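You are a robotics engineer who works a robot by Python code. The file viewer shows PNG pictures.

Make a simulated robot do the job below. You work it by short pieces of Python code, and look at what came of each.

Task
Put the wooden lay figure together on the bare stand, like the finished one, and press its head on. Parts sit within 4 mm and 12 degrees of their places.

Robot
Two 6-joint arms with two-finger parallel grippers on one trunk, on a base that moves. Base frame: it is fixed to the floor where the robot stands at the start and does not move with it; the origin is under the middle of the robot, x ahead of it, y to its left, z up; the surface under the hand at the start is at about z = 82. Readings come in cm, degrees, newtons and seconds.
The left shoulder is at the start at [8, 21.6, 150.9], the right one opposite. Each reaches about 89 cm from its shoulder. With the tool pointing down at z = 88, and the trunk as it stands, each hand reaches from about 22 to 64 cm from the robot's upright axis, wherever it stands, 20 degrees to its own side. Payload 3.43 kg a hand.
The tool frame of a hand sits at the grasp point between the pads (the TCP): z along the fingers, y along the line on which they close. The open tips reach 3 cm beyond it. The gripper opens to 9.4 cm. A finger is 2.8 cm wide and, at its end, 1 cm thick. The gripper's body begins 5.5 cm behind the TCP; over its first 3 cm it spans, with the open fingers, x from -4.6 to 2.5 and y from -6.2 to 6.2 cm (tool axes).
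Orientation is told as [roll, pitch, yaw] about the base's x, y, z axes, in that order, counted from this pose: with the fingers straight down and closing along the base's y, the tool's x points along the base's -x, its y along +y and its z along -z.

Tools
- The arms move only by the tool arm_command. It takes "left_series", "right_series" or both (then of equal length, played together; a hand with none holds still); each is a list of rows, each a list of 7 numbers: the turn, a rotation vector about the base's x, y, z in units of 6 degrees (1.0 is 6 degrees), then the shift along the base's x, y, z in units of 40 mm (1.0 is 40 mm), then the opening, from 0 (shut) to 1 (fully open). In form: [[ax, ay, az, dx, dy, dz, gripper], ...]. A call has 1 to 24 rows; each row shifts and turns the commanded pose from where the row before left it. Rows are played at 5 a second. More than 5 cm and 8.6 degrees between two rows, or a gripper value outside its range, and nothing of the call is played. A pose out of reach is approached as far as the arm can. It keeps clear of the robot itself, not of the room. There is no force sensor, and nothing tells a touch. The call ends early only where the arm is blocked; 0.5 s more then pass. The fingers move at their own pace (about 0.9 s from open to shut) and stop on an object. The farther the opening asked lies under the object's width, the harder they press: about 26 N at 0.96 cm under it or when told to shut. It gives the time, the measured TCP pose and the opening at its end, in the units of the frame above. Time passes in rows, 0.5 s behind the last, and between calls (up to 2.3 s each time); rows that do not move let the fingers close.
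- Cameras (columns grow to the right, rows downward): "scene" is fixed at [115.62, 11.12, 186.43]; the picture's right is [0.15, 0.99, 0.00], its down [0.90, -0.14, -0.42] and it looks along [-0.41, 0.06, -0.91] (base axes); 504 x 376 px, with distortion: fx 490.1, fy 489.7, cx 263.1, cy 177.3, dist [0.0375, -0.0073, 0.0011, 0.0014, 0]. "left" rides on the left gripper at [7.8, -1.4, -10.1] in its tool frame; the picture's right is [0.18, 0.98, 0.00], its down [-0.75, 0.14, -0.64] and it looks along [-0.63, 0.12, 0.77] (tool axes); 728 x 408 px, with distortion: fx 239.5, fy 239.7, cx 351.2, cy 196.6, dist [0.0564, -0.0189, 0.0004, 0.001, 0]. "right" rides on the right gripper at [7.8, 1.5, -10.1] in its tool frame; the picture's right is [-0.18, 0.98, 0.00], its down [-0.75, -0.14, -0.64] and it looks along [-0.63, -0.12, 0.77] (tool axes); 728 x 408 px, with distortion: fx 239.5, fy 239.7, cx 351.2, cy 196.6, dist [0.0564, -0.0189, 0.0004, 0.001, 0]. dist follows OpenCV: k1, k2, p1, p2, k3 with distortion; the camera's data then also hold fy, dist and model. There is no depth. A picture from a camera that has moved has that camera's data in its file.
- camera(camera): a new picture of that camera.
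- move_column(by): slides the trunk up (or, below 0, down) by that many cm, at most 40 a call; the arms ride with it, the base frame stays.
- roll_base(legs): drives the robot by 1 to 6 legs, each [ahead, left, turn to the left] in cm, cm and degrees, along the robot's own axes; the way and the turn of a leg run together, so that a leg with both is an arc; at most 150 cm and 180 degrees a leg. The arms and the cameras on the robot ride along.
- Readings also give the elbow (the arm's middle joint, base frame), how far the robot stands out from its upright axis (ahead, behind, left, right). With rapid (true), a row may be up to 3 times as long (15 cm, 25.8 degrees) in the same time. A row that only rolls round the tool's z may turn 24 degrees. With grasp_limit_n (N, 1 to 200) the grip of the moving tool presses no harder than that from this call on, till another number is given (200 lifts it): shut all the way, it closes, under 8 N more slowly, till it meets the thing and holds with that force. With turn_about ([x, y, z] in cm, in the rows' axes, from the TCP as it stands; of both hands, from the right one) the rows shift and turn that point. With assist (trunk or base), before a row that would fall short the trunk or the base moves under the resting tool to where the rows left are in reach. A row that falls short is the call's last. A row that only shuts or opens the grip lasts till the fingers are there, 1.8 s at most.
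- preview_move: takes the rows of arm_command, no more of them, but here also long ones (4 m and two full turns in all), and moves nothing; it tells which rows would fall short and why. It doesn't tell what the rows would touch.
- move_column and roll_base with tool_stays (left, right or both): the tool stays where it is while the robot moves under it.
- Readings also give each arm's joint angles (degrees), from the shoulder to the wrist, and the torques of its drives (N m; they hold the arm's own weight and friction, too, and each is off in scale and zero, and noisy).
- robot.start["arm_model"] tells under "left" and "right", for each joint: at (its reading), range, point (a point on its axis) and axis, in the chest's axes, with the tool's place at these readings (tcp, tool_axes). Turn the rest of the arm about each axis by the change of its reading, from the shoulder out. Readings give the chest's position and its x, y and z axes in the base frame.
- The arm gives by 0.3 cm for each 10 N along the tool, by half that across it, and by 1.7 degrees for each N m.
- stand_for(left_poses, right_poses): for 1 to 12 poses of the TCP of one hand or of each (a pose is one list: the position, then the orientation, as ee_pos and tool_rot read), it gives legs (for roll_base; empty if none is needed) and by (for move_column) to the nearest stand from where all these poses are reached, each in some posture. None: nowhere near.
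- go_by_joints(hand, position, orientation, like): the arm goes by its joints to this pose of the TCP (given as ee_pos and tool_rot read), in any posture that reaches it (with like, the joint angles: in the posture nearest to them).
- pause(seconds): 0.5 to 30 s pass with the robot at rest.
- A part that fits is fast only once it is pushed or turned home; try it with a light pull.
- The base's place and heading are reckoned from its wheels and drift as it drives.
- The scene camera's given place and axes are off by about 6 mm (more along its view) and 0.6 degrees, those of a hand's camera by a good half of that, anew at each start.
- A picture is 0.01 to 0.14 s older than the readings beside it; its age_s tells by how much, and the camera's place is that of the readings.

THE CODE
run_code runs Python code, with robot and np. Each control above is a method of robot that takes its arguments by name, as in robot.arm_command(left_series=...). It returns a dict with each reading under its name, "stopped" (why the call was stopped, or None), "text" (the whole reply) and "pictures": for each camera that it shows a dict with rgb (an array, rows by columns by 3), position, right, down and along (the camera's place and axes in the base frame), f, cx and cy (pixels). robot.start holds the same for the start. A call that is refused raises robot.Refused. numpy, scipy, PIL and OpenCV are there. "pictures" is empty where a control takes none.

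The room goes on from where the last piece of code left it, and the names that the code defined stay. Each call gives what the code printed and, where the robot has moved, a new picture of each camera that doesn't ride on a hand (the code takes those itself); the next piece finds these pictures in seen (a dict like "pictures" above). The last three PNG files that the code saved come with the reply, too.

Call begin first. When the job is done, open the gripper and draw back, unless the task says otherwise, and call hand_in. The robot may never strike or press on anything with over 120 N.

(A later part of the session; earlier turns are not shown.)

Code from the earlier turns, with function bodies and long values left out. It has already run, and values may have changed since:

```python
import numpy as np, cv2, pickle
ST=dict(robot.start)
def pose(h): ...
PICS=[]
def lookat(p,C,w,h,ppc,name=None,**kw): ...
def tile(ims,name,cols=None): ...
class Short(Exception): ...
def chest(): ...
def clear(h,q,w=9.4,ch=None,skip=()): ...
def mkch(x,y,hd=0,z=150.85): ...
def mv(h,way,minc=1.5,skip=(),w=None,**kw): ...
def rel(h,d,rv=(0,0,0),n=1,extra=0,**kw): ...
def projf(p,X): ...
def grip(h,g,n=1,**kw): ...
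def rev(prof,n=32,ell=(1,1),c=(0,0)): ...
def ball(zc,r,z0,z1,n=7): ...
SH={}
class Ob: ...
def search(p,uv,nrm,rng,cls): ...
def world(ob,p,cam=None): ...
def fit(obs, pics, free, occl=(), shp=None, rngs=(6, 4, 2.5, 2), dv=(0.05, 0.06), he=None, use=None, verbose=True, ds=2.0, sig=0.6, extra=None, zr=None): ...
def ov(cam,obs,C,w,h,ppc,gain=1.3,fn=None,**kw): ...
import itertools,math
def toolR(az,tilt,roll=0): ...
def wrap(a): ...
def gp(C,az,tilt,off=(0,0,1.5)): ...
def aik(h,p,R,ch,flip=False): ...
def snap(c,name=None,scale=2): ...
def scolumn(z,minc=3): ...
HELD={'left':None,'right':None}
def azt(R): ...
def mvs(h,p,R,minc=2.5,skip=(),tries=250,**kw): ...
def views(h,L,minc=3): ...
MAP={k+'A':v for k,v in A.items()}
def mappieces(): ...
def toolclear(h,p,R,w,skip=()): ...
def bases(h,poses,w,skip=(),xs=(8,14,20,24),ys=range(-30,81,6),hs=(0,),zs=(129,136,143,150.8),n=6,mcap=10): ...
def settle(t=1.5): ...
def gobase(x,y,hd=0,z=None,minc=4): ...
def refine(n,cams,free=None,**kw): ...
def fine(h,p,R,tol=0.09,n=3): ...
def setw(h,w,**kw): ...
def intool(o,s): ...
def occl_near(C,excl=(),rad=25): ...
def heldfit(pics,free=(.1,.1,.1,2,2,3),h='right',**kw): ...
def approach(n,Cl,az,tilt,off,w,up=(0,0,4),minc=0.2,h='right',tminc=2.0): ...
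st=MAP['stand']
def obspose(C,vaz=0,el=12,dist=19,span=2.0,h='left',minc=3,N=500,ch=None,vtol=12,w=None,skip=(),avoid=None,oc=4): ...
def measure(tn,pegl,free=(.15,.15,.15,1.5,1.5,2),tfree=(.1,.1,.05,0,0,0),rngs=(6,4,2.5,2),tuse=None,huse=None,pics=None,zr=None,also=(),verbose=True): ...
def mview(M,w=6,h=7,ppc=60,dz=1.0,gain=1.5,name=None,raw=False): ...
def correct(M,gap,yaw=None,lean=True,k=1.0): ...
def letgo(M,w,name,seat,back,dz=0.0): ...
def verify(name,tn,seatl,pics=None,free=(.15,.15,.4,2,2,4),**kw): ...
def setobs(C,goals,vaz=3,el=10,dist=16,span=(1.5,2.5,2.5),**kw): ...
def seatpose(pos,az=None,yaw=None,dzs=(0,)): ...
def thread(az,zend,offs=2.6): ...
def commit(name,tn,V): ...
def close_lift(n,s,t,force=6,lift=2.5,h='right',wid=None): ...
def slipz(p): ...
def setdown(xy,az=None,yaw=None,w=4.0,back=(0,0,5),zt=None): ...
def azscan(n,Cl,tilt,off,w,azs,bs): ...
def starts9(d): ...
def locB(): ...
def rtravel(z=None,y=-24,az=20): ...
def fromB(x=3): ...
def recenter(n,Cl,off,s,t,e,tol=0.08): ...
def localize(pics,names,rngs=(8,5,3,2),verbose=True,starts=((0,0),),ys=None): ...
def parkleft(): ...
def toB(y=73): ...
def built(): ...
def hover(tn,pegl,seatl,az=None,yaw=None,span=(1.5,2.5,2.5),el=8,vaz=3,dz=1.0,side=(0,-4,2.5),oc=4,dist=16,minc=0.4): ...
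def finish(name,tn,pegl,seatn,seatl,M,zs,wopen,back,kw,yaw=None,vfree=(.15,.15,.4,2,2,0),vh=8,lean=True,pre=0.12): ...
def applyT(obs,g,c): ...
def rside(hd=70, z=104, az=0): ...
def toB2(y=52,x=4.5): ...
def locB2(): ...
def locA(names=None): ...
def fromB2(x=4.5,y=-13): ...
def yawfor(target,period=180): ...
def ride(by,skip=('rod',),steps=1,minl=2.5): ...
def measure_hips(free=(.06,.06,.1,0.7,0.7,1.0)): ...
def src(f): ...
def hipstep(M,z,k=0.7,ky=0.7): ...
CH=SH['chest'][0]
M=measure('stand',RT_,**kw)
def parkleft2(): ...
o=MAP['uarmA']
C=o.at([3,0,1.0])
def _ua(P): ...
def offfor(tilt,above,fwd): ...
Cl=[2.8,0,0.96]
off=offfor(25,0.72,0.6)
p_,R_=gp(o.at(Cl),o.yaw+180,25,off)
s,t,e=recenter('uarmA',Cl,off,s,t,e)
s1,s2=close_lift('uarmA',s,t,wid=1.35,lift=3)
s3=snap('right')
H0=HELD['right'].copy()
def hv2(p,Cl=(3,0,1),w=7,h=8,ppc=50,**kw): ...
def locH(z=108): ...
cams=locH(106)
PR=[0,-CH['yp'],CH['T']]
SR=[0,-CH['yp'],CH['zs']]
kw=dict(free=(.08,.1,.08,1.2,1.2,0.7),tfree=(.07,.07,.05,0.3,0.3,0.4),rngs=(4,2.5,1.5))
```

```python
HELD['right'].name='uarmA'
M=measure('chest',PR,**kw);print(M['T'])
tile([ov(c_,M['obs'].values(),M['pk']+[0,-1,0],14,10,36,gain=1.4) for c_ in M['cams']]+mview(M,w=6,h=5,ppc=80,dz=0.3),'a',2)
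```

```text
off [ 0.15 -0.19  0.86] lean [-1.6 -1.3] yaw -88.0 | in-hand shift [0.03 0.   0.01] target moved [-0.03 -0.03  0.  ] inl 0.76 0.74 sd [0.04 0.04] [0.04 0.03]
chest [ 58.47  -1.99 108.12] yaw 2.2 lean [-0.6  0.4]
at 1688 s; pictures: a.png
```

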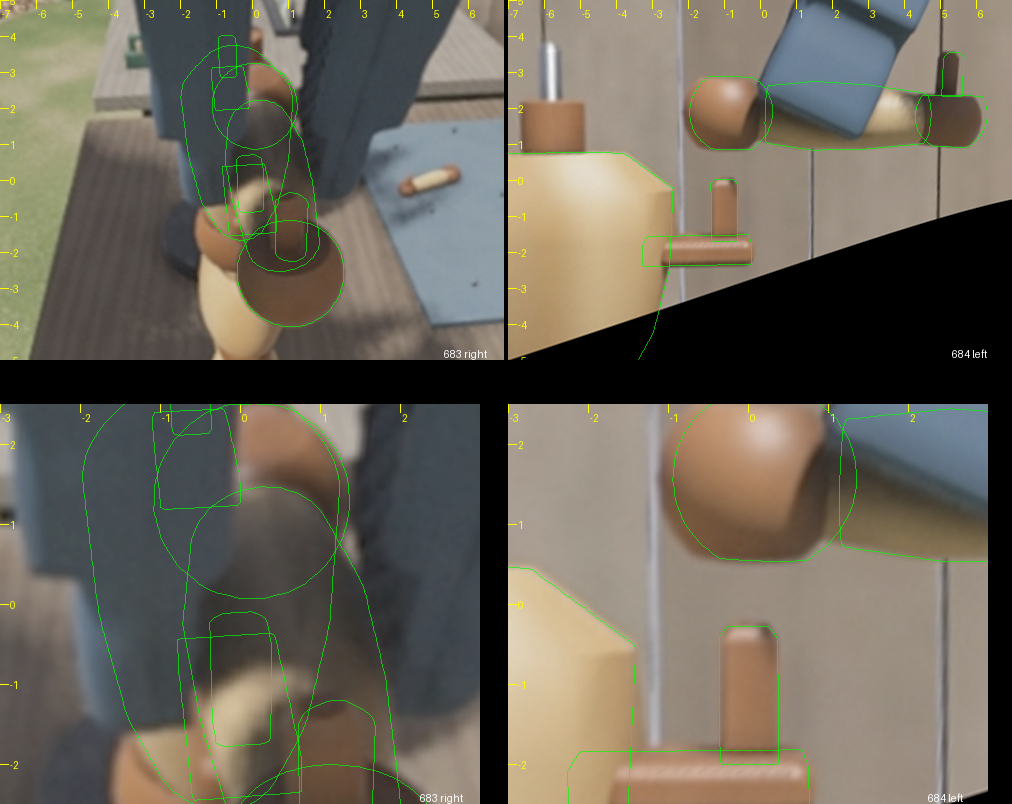

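```python
pics=[PICS[683],PICS[684]];H=HELD['right'];tt,R=world(H,pics[0])
for dy in (0,0.1,0.2,0.3):
    w=Ob('uarm',tt+[0,dy,0],R=R)
    info=fit({'h':w},[pics[1]],{'h':[.03,.15,.1,1.5,0.1,0.1]},occl=occl_near(tt,[],15),rngs=(4,2.5,1.5),ds=1.5,verbose=False,sig=0.8,dv=(0,0))
    print(dy,w,info['inl'])
tile([ov(info['cams'][0],[w],w.at([3,0,1.2]),10,4.5,100,gain=1.4),lookat(info['cams'][0],w.at([3,0,1.2]),10,4.5,100,gain=1.4)],'a',1)
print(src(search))
```

```text
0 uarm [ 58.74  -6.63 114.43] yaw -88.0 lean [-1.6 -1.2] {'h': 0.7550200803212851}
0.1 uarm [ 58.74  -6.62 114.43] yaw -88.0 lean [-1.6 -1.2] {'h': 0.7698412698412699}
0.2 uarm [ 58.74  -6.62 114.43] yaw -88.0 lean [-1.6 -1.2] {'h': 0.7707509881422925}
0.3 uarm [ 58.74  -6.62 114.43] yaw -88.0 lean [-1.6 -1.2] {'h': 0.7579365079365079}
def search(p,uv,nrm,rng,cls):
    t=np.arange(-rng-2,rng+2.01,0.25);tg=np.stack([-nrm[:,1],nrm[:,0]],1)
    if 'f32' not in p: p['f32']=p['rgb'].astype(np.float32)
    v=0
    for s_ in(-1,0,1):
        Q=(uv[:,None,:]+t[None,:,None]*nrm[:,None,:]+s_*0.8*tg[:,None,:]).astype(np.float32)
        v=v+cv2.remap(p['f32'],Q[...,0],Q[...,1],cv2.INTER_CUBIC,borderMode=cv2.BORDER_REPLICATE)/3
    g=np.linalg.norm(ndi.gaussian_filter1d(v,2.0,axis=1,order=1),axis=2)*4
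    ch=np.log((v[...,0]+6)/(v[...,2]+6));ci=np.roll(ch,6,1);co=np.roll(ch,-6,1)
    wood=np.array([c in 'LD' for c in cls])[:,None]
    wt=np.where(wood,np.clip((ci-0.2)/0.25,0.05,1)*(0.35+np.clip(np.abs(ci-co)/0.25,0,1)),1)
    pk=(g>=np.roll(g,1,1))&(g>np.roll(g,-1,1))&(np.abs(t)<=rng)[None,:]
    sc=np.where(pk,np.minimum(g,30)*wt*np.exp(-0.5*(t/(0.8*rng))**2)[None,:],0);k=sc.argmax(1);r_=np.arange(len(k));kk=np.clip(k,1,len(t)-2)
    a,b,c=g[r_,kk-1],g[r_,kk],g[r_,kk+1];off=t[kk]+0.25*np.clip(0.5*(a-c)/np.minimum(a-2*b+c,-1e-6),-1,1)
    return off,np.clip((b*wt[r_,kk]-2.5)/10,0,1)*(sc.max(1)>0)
at 1688 s; pictures: a.png
```

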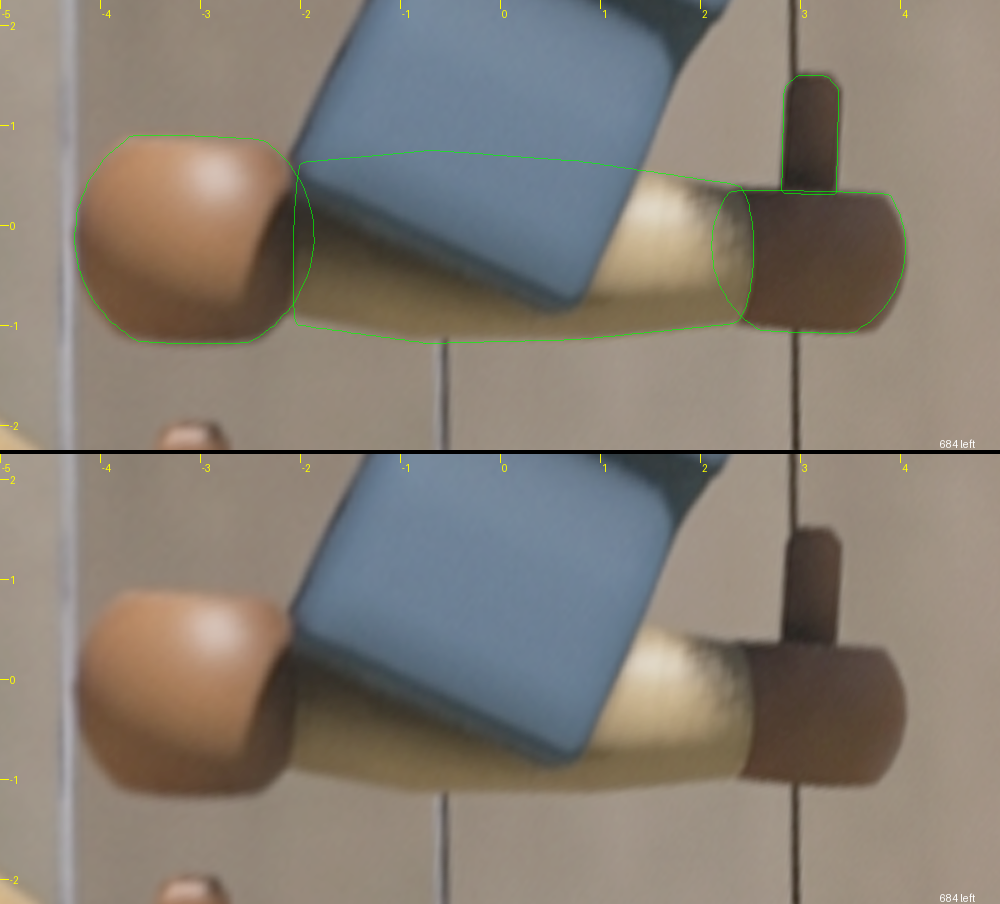

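```python
def _ua(P):
    zc=P['zc']
    body=rev([(1.0,P['r0']),(2.3,P['r1']),(3.8,P['r2']),(P['L']-0.7,P['r3'])],24)[:,[2,1,0]]+[0,0,zc]
    return [(rev(ball(zc,P['rs'],0,2*zc,9)),'D'),(body,'L'),(rev(ball(zc,P['re'],2*zc-P['H'],P['H'],9),c=(P['L'],0)),'D'),(rev([(P['H'],P['a']),(P['T']-0.12,P['a']),(P['T'],P['a']-0.12)],24,c=(P['L'],0)),'D')]
UA=dict(r0=.79,r1=.96,r2=.9,r3=.7,zc=0.98,L=6.25,rs=1.17,re=1.0,H=1.67,T=2.85,a=0.29);SH['uarm']=(UA,_ua)
for k in range(2):
    w2=w.copy();info=fit({'h':w2},[pics[1]],{'h':[.01,.15,.1,1.5,0.1,0.1]},shp={'uarm':['zc','L','rs','re','H','T','r0','r3']},occl=occl_near(tt,[],15),rngs=(3,2,1.5),ds=1.0,verbose=True,sig=0.8,dv=(0,0))
UA=SH['uarm'][0]
w=w2.copy()
info=fit({'h':w},pics,{'h':[.1,.1,.1,1.5,1.5,1]},occl=occl_near(tt,[],15),rngs=(3,2,1.5),ds=1.5,sig=0.8)
tile([ov(info['cams'][1],[w],w.at([3,0,1.2]),10,4.5,60,gain=1.4),ov(info['cams'][0],[w],w.at([3,0,1.2]),6,8,60,gain=1.8)],'a',2)
```

```text
h uarm [ 58.74  -6.61 114.44] yaw -88.0 lean [-1.6 -1.9] sd [0.01 0.01 0.01 0.12 0.1  0.1 ] n 375 inl 0.91
uarm {'r0': 0.74, 'r1': 0.96, 'r2': 0.9, 'r3': 0.69, 'zc': 0.99, 'L': 6.22, 'rs': 1.17, 're': 1.01, 'H': 1.7, 'T': 2.9, 'a': 0.29}
h uarm [ 58.74  -6.61 114.44] yaw -88.0 lean [-1.6 -1.9] sd [0.01 0.01 0.01 0.12 0.1  0.1 ] n 375 inl 0.91
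uarm {'r0': 0.74, 'r1': 0.96, 'r2': 0.9, 'r3': 0.69, 'zc': 1.0, 'L': 6.22, 'rs': 1.17, 're': 1.01, 'H': 1.7, 'T': 2.9, 'a': 0.29}
h uarm [ 58.76  -6.63 114.42] yaw -88.0 lean [-2.5 -1.9] sd [0.04 0.04 0.04 0.11 0.48 0.27] n 398 inl 0.79
at 1688 s; pictures: a.png
```

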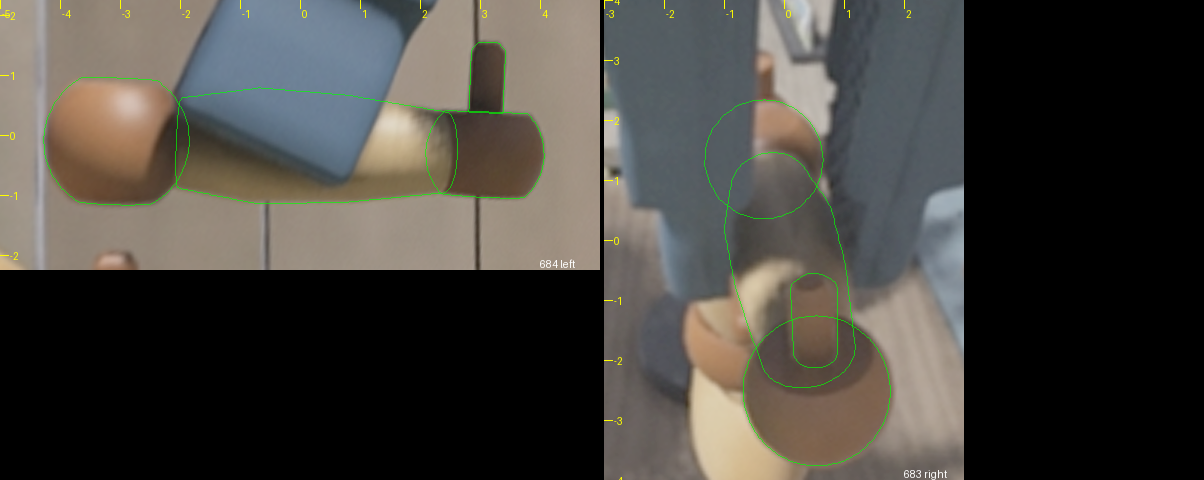

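```python
Hn=intool(w,info['cams'][0]);Hn.name='uarmA';HELD['right']=Hn
M=measure('chest',PR,pics=pics,**kw)
p0,R0=pose('right');pk=M['pk'];goals=[(p0,R0),(p0-[0,0,2.6],R0)]
OB0=pose('left')
for vaz in (45,-40):
    try:
        r_=obspose(pk+[0,-1,0.5],vaz=vaz,el=0,dist=16,span=(1.5,3,2.2),avoid=goals,oc=3.5,vtol=10);print(vaz,r_[0],azt(r_[1]),r_[2])
    except Short as e: print(vaz,e)
```

```text
off [0.15 0.01 0.86] lean [-2.7 -1.9] yaw -88.0 | in-hand shift [-0.   -0.02  0.02] target moved [-0.02 -0.01 -0.02] inl 0.79 0.74 sd [0.04 0.03] [0.04 0.03]
45 no observer pose
-40 [ 49.18  -8.6  117.96] (np.float64(-81.04482926705023), np.float64(70.46369070468661)) (-40, 0, 16.7, 20)
at 1688 s; pictures: none, as the robot has not moved
```

```python
OB1=r_[:2]
print(mvs('left',*OB1,minc=2.5))
pl1=snap('left');pr1=snap('right')
M=measure('chest',PR,pics=[pr1,pl1,pics[1]],**kw);print(M['T'])
tile([ov(c_,M['obs'].values(),M['pk']+[0,-2,0.8],10,7,50,gain=1.4) for c_ in M['cams'][1:]],'a',2)
```

```text
(3.84, 'neck', 'body')
off [0.19 0.   0.85] lean [-2.8 -1.8] yaw -88.1 | in-hand shift [ 0.01  0.03 -0.04] target moved [-0.04  0.05 -0.01] inl 0.81 0.73 sd [0.03 0.03] [0.03 0.03]
chest [ 58.46  -1.92 108.11] yaw 2.1 lean [ 0.1 -0. ]
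at 1692 s; pictures: scene, a.png
```

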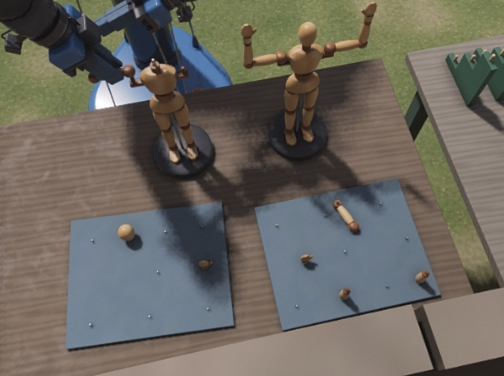

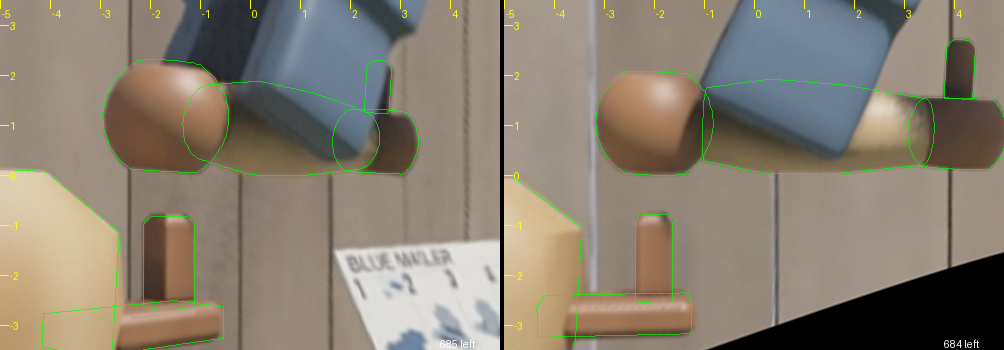

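```python
OBS=[OB0,OB1]
def measure3(tn,pegl,**kw):
    a=snap('right');b_=snap('left');p0=pose('left')[0]
    k=int(np.argmax([np.linalg.norm(p0-o_[0]) for o_ in OBS]));mvs('left',*OBS[k],minc=2.3);c_=snap('left')
    return measure(tn,pegl,pics=[a,b_,c_],**kw)
MAP['chest']=Ob('chest',M['T'].pos,R=M['T'].R)
correct(M,0.3,yaw=MAP['chest'].yaw-90)
M=measure3('chest',PR,**kw)
tile([ov(c_,M['obs'].values(),M['pk']+[0,-2,0.8],11,7,48,gain=1.4) for c_ in M['cams'][1:]],'a',2)
```

```text
off [0.05 0.   0.43] lean [-0.6  0. ] yaw -87.5 | in-hand shift [ 0.   -0.01  0.01] target moved [-0.02  0.06 -0.01] inl 0.83 0.78 sd [0.03 0.03] [0.03 0.03]
at 1698 s; pictures: scene, a.png
```

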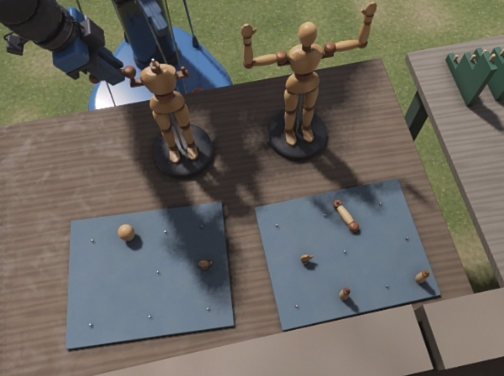

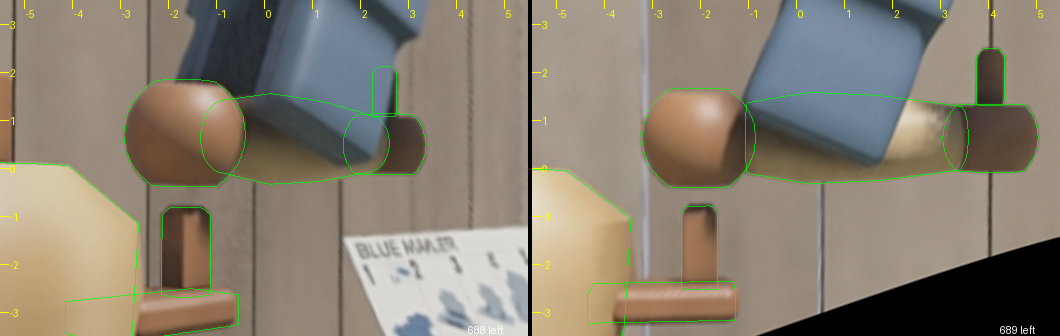

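```python
def descend3(tn,pegl,M,zs,k=0.7,full=True,**kw):
    for z in zs:
        d=np.r_[-M['off'][:2]*k,z-M['off'][2]];l0=M['w'].lean
        rel('right',d,n=int(abs(d[2])/0.2)+1,extra=2);M=(measure3 if full else measure)(tn,pegl,**kw)
        if M['off'][2]-z>0.2 or np.linalg.norm(M['w'].lean-l0)>1.8 or min(M['info']['inl']['h'],M['info']['inl']['t'])<0.4: print('BLOCKED or poor fit at',z);M['bad']=True;break
    return M
M=descend3('chest',PR,M,[0.1,-0.2,-0.55],**kw)
tile([ov(c_,M['obs'].values(),M['pk']+[0,-2,0.0],11,7,48,gain=1.4) for c_ in M['cams'][1:]],'a',2)
```

```text
off [-0.11 -0.    0.01] lean [-0.7  0.2] yaw -87.8 | in-hand shift [ 0.02  0.01 -0.01] target moved [-0.02  0.02 -0.03] inl 0.77 0.78 sd [0.03 0.03] [0.03 0.03]
off [-0.01 -0.02 -0.2 ] lean [-0.7  0.1] yaw -87.6 | in-hand shift [-0.01 -0.   -0.01] target moved [-0.01  0.04 -0.01] inl 0.81 0.78 sd [0.03 0.03] [0.03 0.03]
off [ 0.01  0.   -0.56] lean [-0.6  0.1] yaw -87.6 | in-hand shift [-0.01 -0.01  0.05] target moved [-0.    0.03 -0.02] inl 0.80 0.74 sd [0.03 0.03] [0.03 0.03]
at 1715 s; pictures: scene, a.png
```

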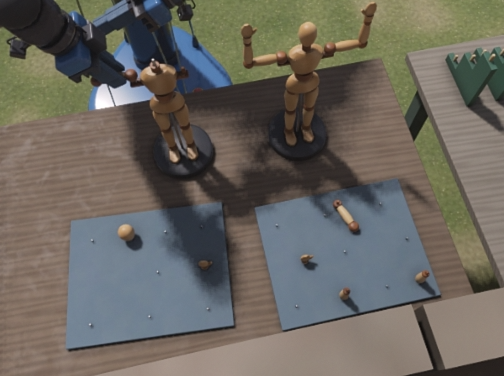

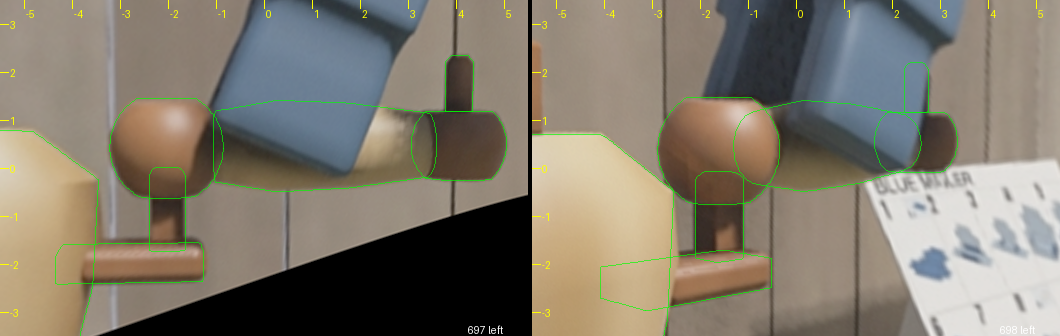

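```python
M=descend3('chest',PR,M,[-0.95,-1.3],**kw);print(M['T'])
tile([ov(c_,M['obs'].values(),M['pk']+[0,-2,-0.5],11,6,48,gain=1.4) for c_ in M['cams'][1:]]+[lookat(c_,M['pk']+[0,0,-1.3],4,2.5,132,gain=1.5) for c_ in M['cams'][1:]],'a',2)
```

```text
off [-0.    0.01 -0.84] lean [-0.5 -0. ] yaw -87.5 | in-hand shift [-0.01 -0.02 -0.01] target moved [0.02 0.03 0.  ] inl 0.83 0.78 sd [0.03 0.03] [0.03 0.03]
off [-0.02 -0.   -1.03] lean [-0.7 -4.2] yaw -87.8 | in-hand shift [0.02 0.12 0.14] target moved [0.01 0.03 0.04] inl 0.79 0.69 sd [0.03 0.03] [0.03 0.03]
BLOCKED or poor fit at -1.3
chest [ 58.48  -1.89 108.15] yaw 2.3 lean [ 0.3 -0.3]
at 1726 s; pictures: scene, a.png
```

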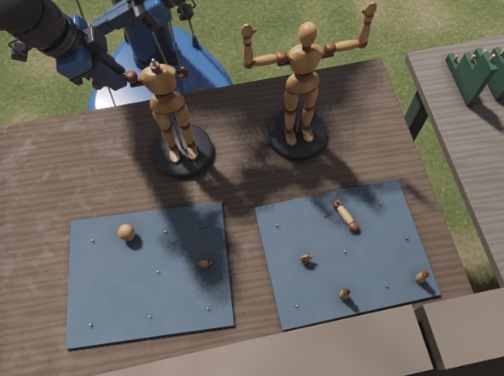

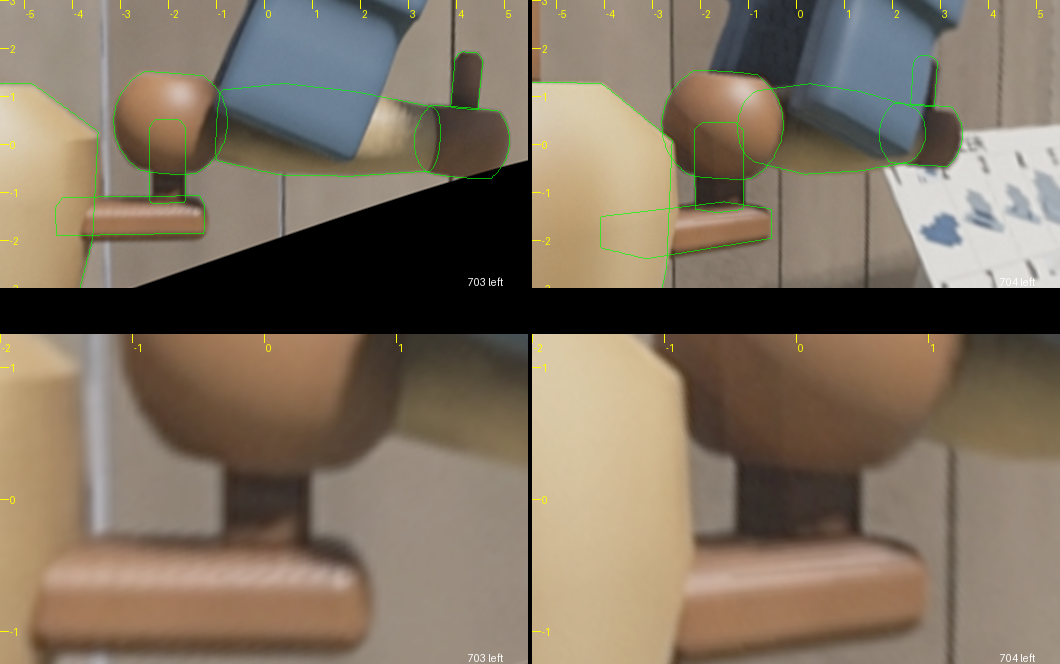

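```python
correct(M,M['off'][2],yaw=None,k=0.0)
M=measure3('chest',PR,**kw)
tile([ov(c_,M['obs'].values(),M['pk']+[0,-2,-0.5],11,6,48,gain=1.4) for c_ in M['cams'][1:]],'a',2)
```

```text
off [-0.01 -0.02 -1.07] lean [ 0.1 -2.4] yaw -87.6 | in-hand shift [ 0.   -0.01  0.11] target moved [ 0.01  0.02 -0.02] inl 0.80 0.70 sd [0.03 0.03] [0.03 0.03]
at 1732 s; pictures: scene, a.png
```

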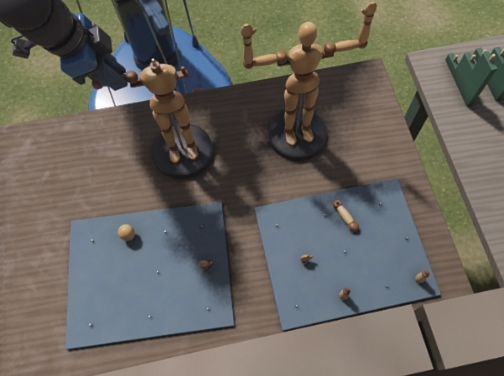

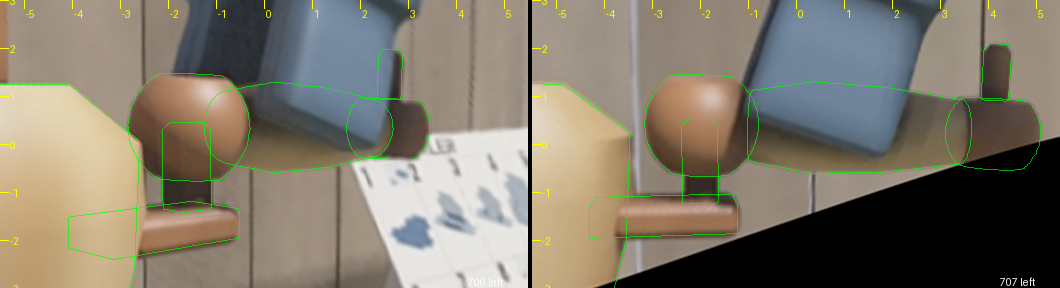

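```python
setw('right',3.4);rel('right',[0,0,0],n=2);MAP['uarmR']=Ob('uarm',M['w'].pos+(MAP['chest'].pos-M['T'].pos),R=M['w'].R);HELD['right']=None
rel('right',[0.05,-0.8,3.2],n=5,extra=1)
V=verify('uarmR','chest',SR,free=(.1,.1,.4,2,2,2))
tile([ov(c_,V['obs'].values(),V['pk']+[0,-2,1],11,7,48,gain=1.4) for c_ in V['cams']],'a',2)
```

```text
seat error [0.11 0.05 0.63] lean [ 0.7 -1.6] yaw -87.9 inl 0.84 0.71 z 112.52
at 1735 s; pictures: scene, a.png
```

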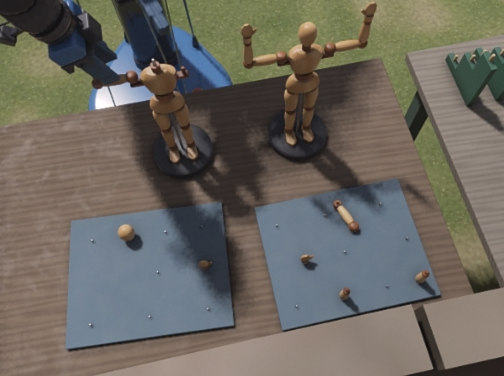

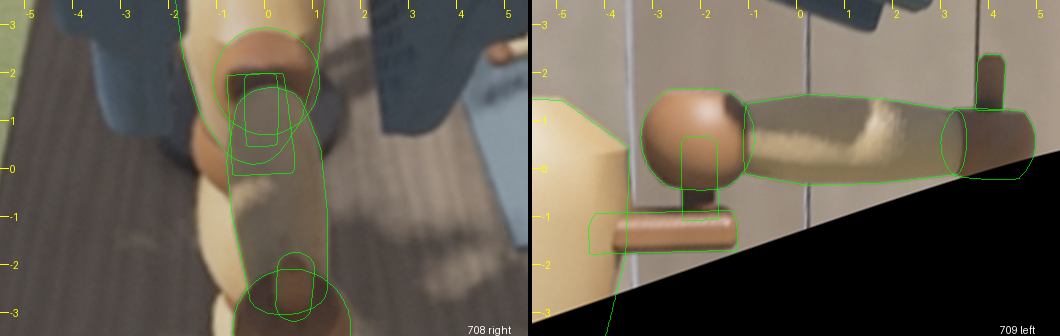

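```python
commit('uarmR','chest',V)
fg=MAP['fstand'];print(fg)
cand=[]
ks=PICS.keys() if isinstance(PICS,dict) else range(len(PICS))
for k in ks:
    p=PICS[k]
    if p['cam']=='scene': continue
    for sy in(-1,1):
        X=fg.at([0,sy*4.7,28.2]);d=X-p['position'];dist=np.linalg.norm(d)
        if d@p['along']<0.5*dist: continue
        uv=projf(p,X[None])[0]
        if not(20<uv[0]<708 and 20<uv[1]<388): continue
        el=np.degrees(np.arcsin(-d[2]/dist));az=np.degrees(np.arctan2(d[1],d[0]))
        if abs(el)<22 and abs(wrap(az))<50: cand.append((round(dist,1),k,sy,round(el),round(az)))
cand.sort();print(cand[:12])
tile([lookat(PICS[k],fg.at([0,sy*5.5,28.5]),7,5,50,gain=1.3) for _,k,sy,_,_ in cand[:6]],'a',3)
```

```text
stand [58.65 25.74 84.22] yaw 2.2 lean [0. 0.]
[(np.float64(20.9), 80, -1, -11, 15), (np.float64(21.0), 3, 1, -12, 5), (np.float64(21.7), 2, 1, 19, 4), (np.float64(22.0), 74, 1, -6, -34), (np.float64(22.5), 3, -1, -11, -20), (np.float64(22.7), 87, -1, 19, 23), (np.float64(23.1), 77, -1, -20, 21), (np.float64(23.2), 90, -1, -14, 40), (np.float64(23.4), 2, -1, 17, -21), (np.float64(24.2), 75, 1, -13, 8), (np.float64(24.6), 85, 1, 17, 8), (np.float64(25.0), 75, -1, -12, -14)]
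at 1735 s; pictures: a.png
```

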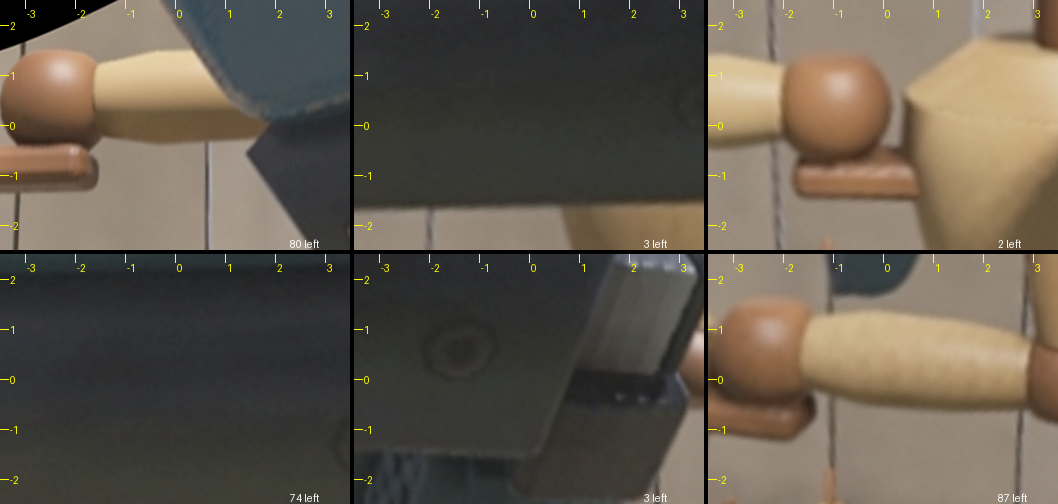

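```python
def pushpose(P,az,tilt):
    return gp(P,az,tilt,(1.33,0,2.93))
rel('right',[0,0,1.0],n=2);grip('right',0,grasp_limit_n=10)
u=MAP['uarmR'];Ptop=MAP['chest'].at([0,-CH['yp']+0.1,0]);Ptop[2]=u.pos[2]+2*UA['zc'];print(Ptop)
az_=MAP['chest'].yaw+90
pp,Rp=pushpose(Ptop,az_,35)
print(toolclear('right',pp-[0,0,0.7],Rp,0,skip=('uarmR',))[:3])
print(mv('right',[(pp+[0,0,2],Rp)],minc=0.8,step=1.0))
s,d=fine('right',pp+[0,0,0.4],Rp,n=3)
b_=snap('left')
tile([ov(c_,[u,MAP['chest']],Ptop+[0,0,-0.5],8,6,64,gain=1.4) for c_ in (s,b_)],'a',2)
```

```text
[ 58.63  -6.52 114.52]
[(0.24, 'chest', 'finger'), (1.6, 'neck', 'finger'), (2.0, 'rod', 'finger')]
(1.97, 'uarmR', 'finger')
at 1740 s; pictures: scene, a.png
```

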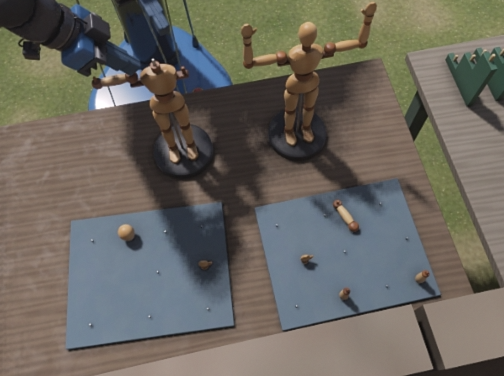

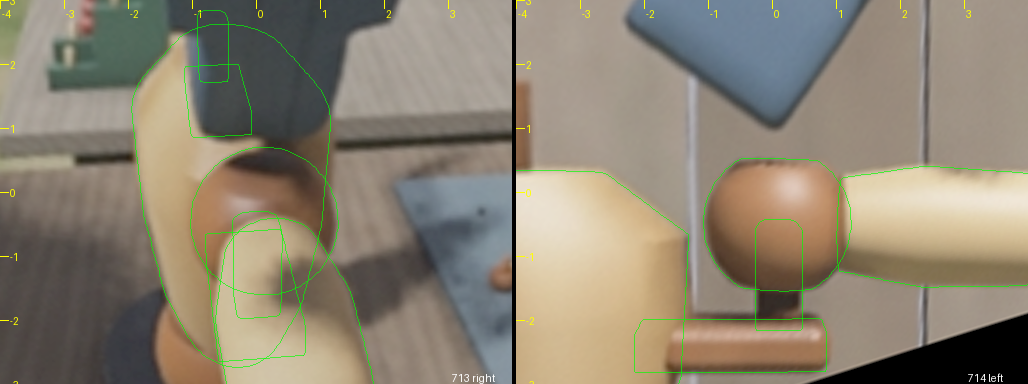

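```python
ims=[]
for dz in (0.7,0.3):
    rel('right',[0,0,-dz],n=int(dz/0.15)+1,extra=2);b_=snap('left');print(pose('right')[0]-pp,ST['right_joint torques'])
    ims.append(ov(b_,[u,MAP['chest']],Ptop+[0,-1,-1],9,5,58,gain=1.4))
tile(ims,'a',2)
```

```text
[-0.05 -0.11 -0.08] [-0.32, 19.17, -1.47, 6.24, 0.71, 0.48, -0.06]
[ 0.1   0.05 -0.52] [-0.34, 18.4, -1.48, 6.54, 0.71, 0.41, -0.01]
at 1743 s; pictures: scene, a.png
```

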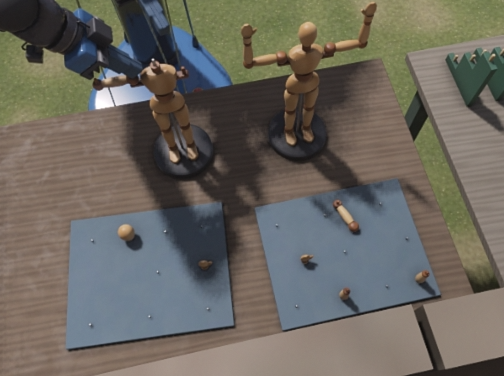

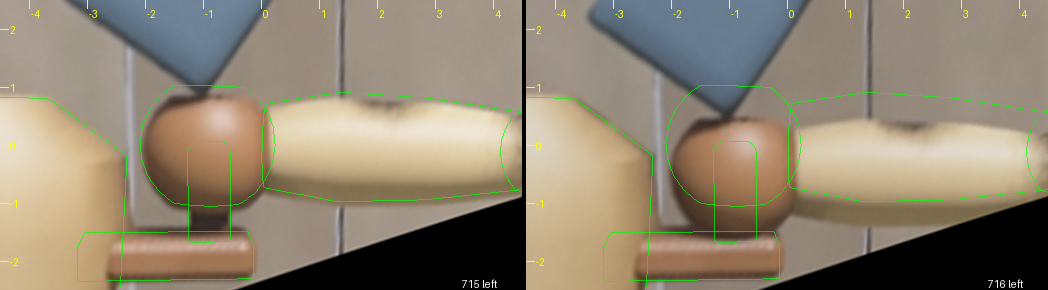

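```python
rel('right',[0,0,-0.1],n=1,extra=2);print(pose('right')[0]-pp,ST['right_joint torques'])
rel('right',[0,0,1.0],n=4);rel('right',[0.1,-2,3.5],n=4);setw('right',7,grasp_limit_n=200)
MAP['uarmR'].pos[2]-=0.53
V=verify('uarmR','chest',SR,free=(.1,.1,.3,2,2,2));print(V['T'])
tile([ov(c_,V['obs'].values(),V['pk']+[0,-2,1],11,7,48,gain=1.4) for c_ in V['cams']],'a',2)
```

```text
[-0.13  0.05 -0.45] [-0.1, 17.13, -1.38, 6.01, 0.45, 0.26, 0.0]
seat error [0.02 0.02 0.14] lean [ 1.  -0.6] yaw -88.2 inl 0.76 0.69 z 112.04
chest [ 58.5   -1.96 108.11] yaw 2.1 lean [ 0.1 -0. ]
at 1748 s; pictures: scene, a.png
```

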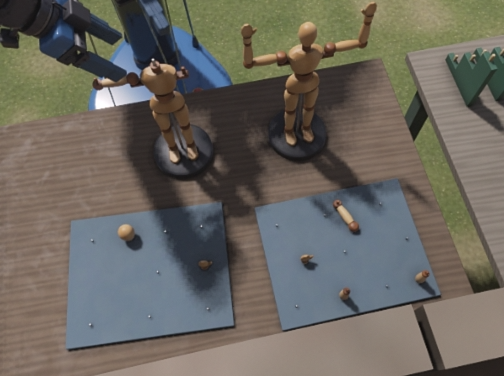

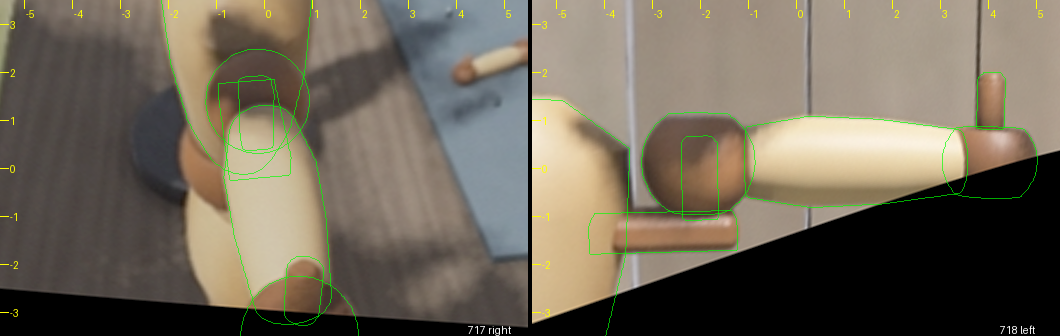

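```python
commit('uarmR','chest',V);CH['zs']=3.9
o=MAP['uarmB'];print(o);ch_=MAP['chest']
uL=Ob('uarm',ch_.at([0,CH['yp'],CH['zs']]),ch_.yaw+90)
for tl in (-10,0,10,20,30):
    off=offfor(abs(tl),0.72,0.6) if tl>=15 else (0,0,2.3)
    g=gp(uL.at([2.8,0,1.0]),ch_.yaw+90,tl,off);g2=(g[0]+[0,0,3.5],g[1])
    print(tl,'place',toolclear('right',*g,3.4)[:3])
    print('    ',bases('right',[g,g2],3.4,xs=(-12,-6,0,6),ys=range(-20,10,6),zs=(144,150.8),n=3,mcap=15))
    g=gp(o.at([2.8,0,1.0]),o.yaw,tl,off);g2=(g[0]+[0,0,4],g[1])
    print('   pick',toolclear('right',*g,3.4,skip=('uarmB',))[:3])
    print('    ',bases('right',[g,g2],3.4,xs=(0,4.5,9),ys=range(44,72,4),hs=(50,70,90),zs=(120,125,130,135,140),n=3,mcap=15))
```

```text
uarm [84.48 33.06 83.04] yaw -158.8 lean [0. 0.]
-10 place [(1.33, 'chest', 'finger'), (1.68, 'fig', 'box'), (5.52, 'neck', 'finger')]
     [(20.5, 8, (8.7, 'fig', 'fore'), (-6, -2, 0, 150.8)), (14.8, 3, (8.7, 'fig', 'fore'), (0, -8, 0, 150.8))]
   pick [(0.1, 'trayB', 'finger'), (1.1, 'table', 'finger'), (8.81, 'handB', 'body')]
     [(20.8, 15, (2.91, 'fig', 'elbow'), (4.5, 64, 50, 130)), (20.7, 12, (4.57, 'fig', 'elbow'), (9, 68, 50, 130)), (20.6, 15, (3.09, 'fig', 'elbow'), (9, 56, 50, 135))]
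0 place [(1.28, 'chest', 'finger'), (3.33, 'fig', 'box'), (5.55, 'neck', 'finger')]
     [(23.9, 12, (10.77, 'fig', 'fore'), (0, -14, 0, 150.8)), (23.0, 11, (10.77, 'fig', 'fore'), (6, -20, 0, 150.8)), (20.3, 8, (10.77, 'fig', 'fore'), (-12, 4, 0, 144))]
   pick [(0.3, 'trayB', 'finger'), (1.3, 'table', 'finger'), (8.26, 'handB', 'body')]
     [(19.8, 17, (2.43, 'fig', 'elbow'), (9, 68, 50, 135)), (17.8, 14, (2.01, 'fig', 'elbow'), (9, 64, 50, 135)), (17.6, 9, (4.47, 'fig', 'elbow'), (9, 68, 50, 130))]
10 place [(1.29, 'chest', 'finger'), (4.85, 'neck', 'finger'), (4.9, 'rod', 'body')]
     [(27.1, 15, (13.33, 'fig', 'fore'), (-6, -8, 0, 150.8)), (24.1, 12, (13.33, 'fig', 'fore'), (0, -14, 0, 150.8)), (23.6, 12, (12.99, 'rod', 'fore'), (6, -20, 0, 150.8))]
   pick [(0.1, 'trayB', 'finger'), (1.1, 'table', 'finger'), (7.8, 'handB', 'body')]
     [(18.4, 7, (5.61, 'fig', 'elbow'), (9, 64, 70, 130)), (17.3, 11, (3.42, 'fig', 'elbow'), (9, 60, 70, 135)), (16.7, 5, (5.83, 'fig', 'elbow'), (4.5, 64, 70, 120))]
20 place [(1.8, 'chest', 'finger'), (4.15, 'rod', 'body'), (4.65, 'neck', 'finger')]
     [(27.1, 17, (13.09, 'rod', 'fore'), (-6, -8, 0, 150.8)), (27.0, 15, (12.55, 'rod', 'fore'), (0, -20, 0, 144)), (26.8, 15, (13.32, 'rod', 'fore'), (0, -20, 0, 150.8))]
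   pick [(0.34, 'trayB', 'finger'), (1.34, 'table', 'finger'), (7.55, 'handB', 'body')]
     [(13.3, 4, (4.59, 'fig', 'upper'), (9, 60, 70, 130)), (11.3, 7, (2.13, 'fig', 'upper'), (9, 56, 70, 135)), (8.2, 3, (2.8, 'fig', 'upper'), (9, 64, 50, 130))]
30 place [(1.7, 'chest', 'finger'), (2.7, 'rod', 'body'), (3.6, 'neck', 'body')]
     [(27.1, 19, (12.14, 'rod', 'fore'), (-6, -8, 0, 150.8)), (27.1, 19, (12.03, 'rod', 'fore'), (-6, -14, 0, 144)), (27.1, 16, (12.28, 'rod', 'fore'), (-12, 4, 0, 150.8))]
   pick [(0.35, 'trayB', 'finger'), (1.35, 'table', 'finger'), (6.62, 'farm2', 'cam')]
     []
at 1748 s; pictures: none, as the robot has not moved
```

```python
for tl in (5,10,15):
    off=offfor(tl,0.72,1.2 if tl<12 else 1.0);print(tl,off)
    g=gp(o.at([2.9,0,1.0]),o.yaw,tl,off);g2=(g[0]+[0,0,5],g[1])
    print('   pick',toolclear('right',*g,3.4,skip=('uarmB',))[:2])
    for r_ in bases('right',[g,g2],3.4,xs=(2,5,8,11),ys=range(54,74,3),hs=(55,62,70,78),zs=(122,126,130,134),n=5,mcap=12): print('     ',r_)
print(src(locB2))
```

```text
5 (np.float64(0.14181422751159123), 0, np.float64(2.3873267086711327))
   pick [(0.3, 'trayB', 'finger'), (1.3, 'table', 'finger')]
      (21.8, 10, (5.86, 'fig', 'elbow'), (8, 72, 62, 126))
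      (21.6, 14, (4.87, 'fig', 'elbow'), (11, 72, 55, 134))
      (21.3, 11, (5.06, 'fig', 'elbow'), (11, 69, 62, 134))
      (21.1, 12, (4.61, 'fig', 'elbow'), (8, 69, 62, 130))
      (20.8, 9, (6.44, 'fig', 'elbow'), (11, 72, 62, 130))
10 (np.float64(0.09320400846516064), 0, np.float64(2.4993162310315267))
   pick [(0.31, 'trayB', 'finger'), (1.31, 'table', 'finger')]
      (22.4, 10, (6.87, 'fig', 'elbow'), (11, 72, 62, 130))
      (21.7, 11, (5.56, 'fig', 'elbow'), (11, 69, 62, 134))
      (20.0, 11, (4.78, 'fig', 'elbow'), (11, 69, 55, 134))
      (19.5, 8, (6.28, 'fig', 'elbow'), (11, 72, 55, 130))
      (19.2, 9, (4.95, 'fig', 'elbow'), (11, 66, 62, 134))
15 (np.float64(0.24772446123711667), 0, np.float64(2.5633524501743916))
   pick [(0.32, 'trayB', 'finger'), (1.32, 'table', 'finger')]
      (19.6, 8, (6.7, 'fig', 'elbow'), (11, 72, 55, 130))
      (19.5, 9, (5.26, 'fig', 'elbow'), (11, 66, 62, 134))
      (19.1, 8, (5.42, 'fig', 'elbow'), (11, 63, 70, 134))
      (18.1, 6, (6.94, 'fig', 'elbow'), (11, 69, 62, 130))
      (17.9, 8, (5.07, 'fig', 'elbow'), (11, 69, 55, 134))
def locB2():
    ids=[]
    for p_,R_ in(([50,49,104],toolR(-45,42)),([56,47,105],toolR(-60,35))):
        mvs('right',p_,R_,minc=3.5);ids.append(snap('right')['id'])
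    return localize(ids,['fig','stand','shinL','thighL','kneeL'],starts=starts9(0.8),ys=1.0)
at 1748 s; pictures: none, as the robot has not moved
```

```python
for tl in (0,5,10):
    off=offfor(tl,0.72,1.3);print(tl,off)
    g=gp(o.at([2.9,0,1.0]),o.yaw,tl,off);g2=(g[0]+[0,0,5],g[1])
    for r_ in bases('right',[g,g2],3.4,xs=(3,5,7),ys=range(54,74,3),hs=(55,62,70,78),zs=(120,123,126,129,132),n=5,mcap=9):
        print('     ',r_,np.round(aik('right',*g,mkch(*r_[3]))[0]))
print([ (j['range']) for j in robot.start['arm_model']['right']['joints']] if 'joints' in robot.start['arm_model']['right'] else robot.start['arm_model']['right'].keys())
```

```text
0 (np.float64(0.09999999999999987), 0, np.float64(2.2800000000000002))
      (19.9, 8, (5.97, 'fig', 'elbow'), (7, 72, 62, 123)) [  97.   55.    0.   45.   -0. -100.  123.]
      (19.7, 9, (5.52, 'fig', 'elbow'), (5, 72, 62, 120)) [ 96.  61.   0.  38.  -0. -99. 124.]
      (19.0, 10, (5.02, 'fig', 'elbow'), (7, 72, 62, 126)) [ 97.  55.   0.  39.  -0. -94. 123.]
      (18.8, 10, (4.94, 'fig', 'elbow'), (7, 72, 55, 126)) [ 88.  51.   0.  46.  -0. -98. 126.]
      (18.7, 8, (5.29, 'fig', 'elbow'), (7, 69, 62, 126)) [ 95.  50.   0.  49.  -0. -99. 126.]
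5 (np.float64(0.04219475770241665), 0, np.float64(2.3960422829458987))
      (20.3, 8, (6.05, 'fig', 'elbow'), (7, 72, 62, 123)) [ 96.  59.   0.  37.  -4. -99. 124.]
      (18.8, 10, (4.91, 'fig', 'elbow'), (7, 72, 55, 126)) [ 87.  55.   0.  39.  -4. -97. 127.]
      (18.4, 8, (5.24, 'fig', 'elbow'), (7, 69, 62, 126)) [ 94.  53.   0.  43.  -4. -99. 127.]
      (18.0, 8, (4.8, 'fig', 'elbow'), (5, 69, 62, 123)) [ 93.  59.   0.  36.  -4. -99. 128.]
      (17.6, 9, (4.32, 'fig', 'elbow'), (7, 69, 62, 129)) [ 94.  54.   0.  36.  -4. -93. 127.]
10 (np.float64(-0.005276766836060265), 0, np.float64(2.51668104879822))
      (17.7, 6, (5.87, 'fig', 'elbow'), (7, 72, 55, 123)) [  85.   60.    0.   35.   -8. -101.  128.]
      (17.6, 9, (4.49, 'fig', 'elbow'), (7, 63, 70, 129)) [ 98.  53.   0.  38.  -8. -97. 130.]
      (17.5, 9, (4.34, 'fig', 'elbow'), (7, 66, 62, 129)) [ 90.  53.   0.  37.  -8. -97. 130.]
      (17.5, 7, (5.51, 'fig', 'elbow'), (7, 66, 70, 126)) [100.  58.   0.  34.  -8. -97. 128.]
      (17.5, 6, (6.91, 'fig', 'elbow'), (7, 72, 62, 120)) [  94.   63.    0.   32.   -8. -102.  125.]
dict_keys(['at', 'range', 'point', 'axis', 'slides', 'tcp', 'tool_axes'])
at 1748 s; pictures: none, as the robot has not moved
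```

```python
print(rtravel(z=112,y=-30));print(parkleft2())
cams=toB2()
print(mvs('right',[80,40,111],toolR(-45,35),minc=4))
gobase(6,63,70);scolumn(128);settle(1)
print(ST['robot x, y, heading'],ST['stopped'],MAP['uarmB'])
```

```text
(2.45, 'uarmR', 'finger')
(5.55, 'chest', 'finger')
{'left': (40.23, 'table', 'upper'), 'right': (26.9, 'table', 'finger')}
base [-23.89, -10.13, -0.1] [-23.96, -9.97, 150.66]
{'left': (53.63, 'green', 'upper'), 'right': (28.89, 'table', 'finger')}
base [-24.41, 51.46, 0.8] [-24.42, 51.2, 150.65]
{'left': (50.69, 'table', 'upper'), 'right': (11.61, 'green', 'finger')}
base [-24.32, 51.17, 68.4] [-24.59, 51.2, 140.1]
{'left': (71.76, 'table', 'upper'), 'right': (10.91, 'green', 'finger')}
base [-13.86, 52.55, 69.5] [-13.95, 52.23, 140.02]
drift [-0.76 -1.5  -0.01] yaw -0.84 inl 0.82
{'left': (55.54, 'table', 'upper'), 'right': (9.3, 'fig', 'body')}
base [4.7, 51.18, 69.7] [5.17, 51.45, 140.02]
(7.91, 'fig', 'elbow')
{'left': (54.21, 'table', 'upper'), 'right': (2.98, 'green', 'upper')}
Traceback (most recent call last):
  File "code185", line 4, in <module>
    gobase(6,63,70);scolumn(128);settle(1)
    ~~~~~~^^^^^^^^^
  File "code42", line 13, in gobase
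    sdrive(x,y,hd,minc)
    ~~~~~~^^^^^^^^^^^^^
  File "code29", line 18, in sdrive
    if min(v[0] for v in c.values())<minc: raise Short('drive clearance')
                                           ^^^^^^^^^^^^^^^^^^^^^^^^^^^^^^
Short: drive clearance
at 1799 s; pictures: scene
```

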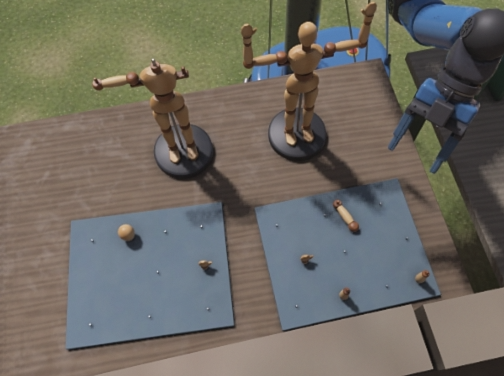

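```python
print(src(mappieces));print(SH['green'][0],MAP['green'])
o=MAP['uarmB'];ch0=chest();print(ch0[0])
out=[]
for x_,y_,z_,az,tl in itertools.product((80,85,90),(22,26,30,34),(100,104,108,112),(-60,-100),(10,25,40)):
    p_=np.array([x_,y_,z_],float);R_=toolR(az,tl);q,m=aik('right',p_,R_,ch0)
    if m<4: continue
    cs=[clear('right',q,7,mkch(6*f+ch0[0][0]*(1-f),63*f+ch0[0][1]*(1-f),70,zz))[0] for f,zz in((0,140),(0.5,140),(1,140),(1,128))]
    out.append((min(cs),round(m),(x_,y_,z_,az,tl)))
out.sort(reverse=True)
for r_ in out[:8]: print(r_)
```

```text
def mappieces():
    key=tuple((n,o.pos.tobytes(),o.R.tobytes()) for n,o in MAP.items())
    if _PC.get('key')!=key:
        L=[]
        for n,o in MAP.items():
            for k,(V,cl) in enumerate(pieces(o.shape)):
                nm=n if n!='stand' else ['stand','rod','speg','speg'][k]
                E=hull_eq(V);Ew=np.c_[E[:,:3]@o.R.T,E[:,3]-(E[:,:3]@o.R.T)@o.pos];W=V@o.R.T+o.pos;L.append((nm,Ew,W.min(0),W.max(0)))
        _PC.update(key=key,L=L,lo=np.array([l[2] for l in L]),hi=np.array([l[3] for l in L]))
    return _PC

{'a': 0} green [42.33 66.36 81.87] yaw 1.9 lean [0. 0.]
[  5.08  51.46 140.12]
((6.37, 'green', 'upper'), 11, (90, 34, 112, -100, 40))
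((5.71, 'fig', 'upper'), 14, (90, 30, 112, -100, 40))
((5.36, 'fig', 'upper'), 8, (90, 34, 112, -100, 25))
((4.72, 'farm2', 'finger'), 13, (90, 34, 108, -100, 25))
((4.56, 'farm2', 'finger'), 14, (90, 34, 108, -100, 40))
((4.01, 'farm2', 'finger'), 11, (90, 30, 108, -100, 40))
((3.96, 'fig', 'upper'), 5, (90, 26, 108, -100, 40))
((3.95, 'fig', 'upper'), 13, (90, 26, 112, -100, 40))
at 1799 s; pictures: none, as the robot has not moved
```

```python
print(mvs('right',[90,34,112],toolR(-100,40),minc=4))
gobase(6,63,70);print(ST['robot x, y, heading'],ST['stopped'])
print(mvs('right',[90,42,112],toolR(-100,35),minc=4));scolumn(128);settle(1)
C=o.at([3,0,1])
ids=views('right',[(C,-100,30,23,22),(C,-135,18,23,22),(C,-159,10,22,22),(C,-70,30,23,22)],minc=3)
cams=localize(ids,['uarmB','handB','farm1','farm2'],starts=starts9(0.8))
refine('uarmB',cams,free=[.2,.2,.05,2,2,3])
tile([ov(c_,[o],C,10,7,38,gain=1.2) for c_ in cams],'a',3)
```

```text
(7.31, 'fig', 'upper')
{'left': (54.15, 'table', 'upper'), 'right': (7.28, 'fig', 'upper')}
base [6.52, 63.25, 69.9] [6.33, 62.79, 139.99]
[6.52, 63.29, 69.9] None
(11.26, 'fence', 'body')
721 (4.47, 'green', 'upper')
722 (5.27, 'green', 'upper')
723 (5.47, 'fig', 'elbow')
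724 (3.49, 'green', 'upper')
drift [-0.1   0.06  0.01] yaw -0.19 inl 0.74
uarmB uarm [84.04 31.3  83.07] yaw -159.2 lean [-0.6 -1.4] sd [0.01 0.01 0.01 0.6  0.26 0.11] n 615 inl 0.79
   moved [0.01 0.04 0.03]
at 1819 s; pictures: scene, a.png
```

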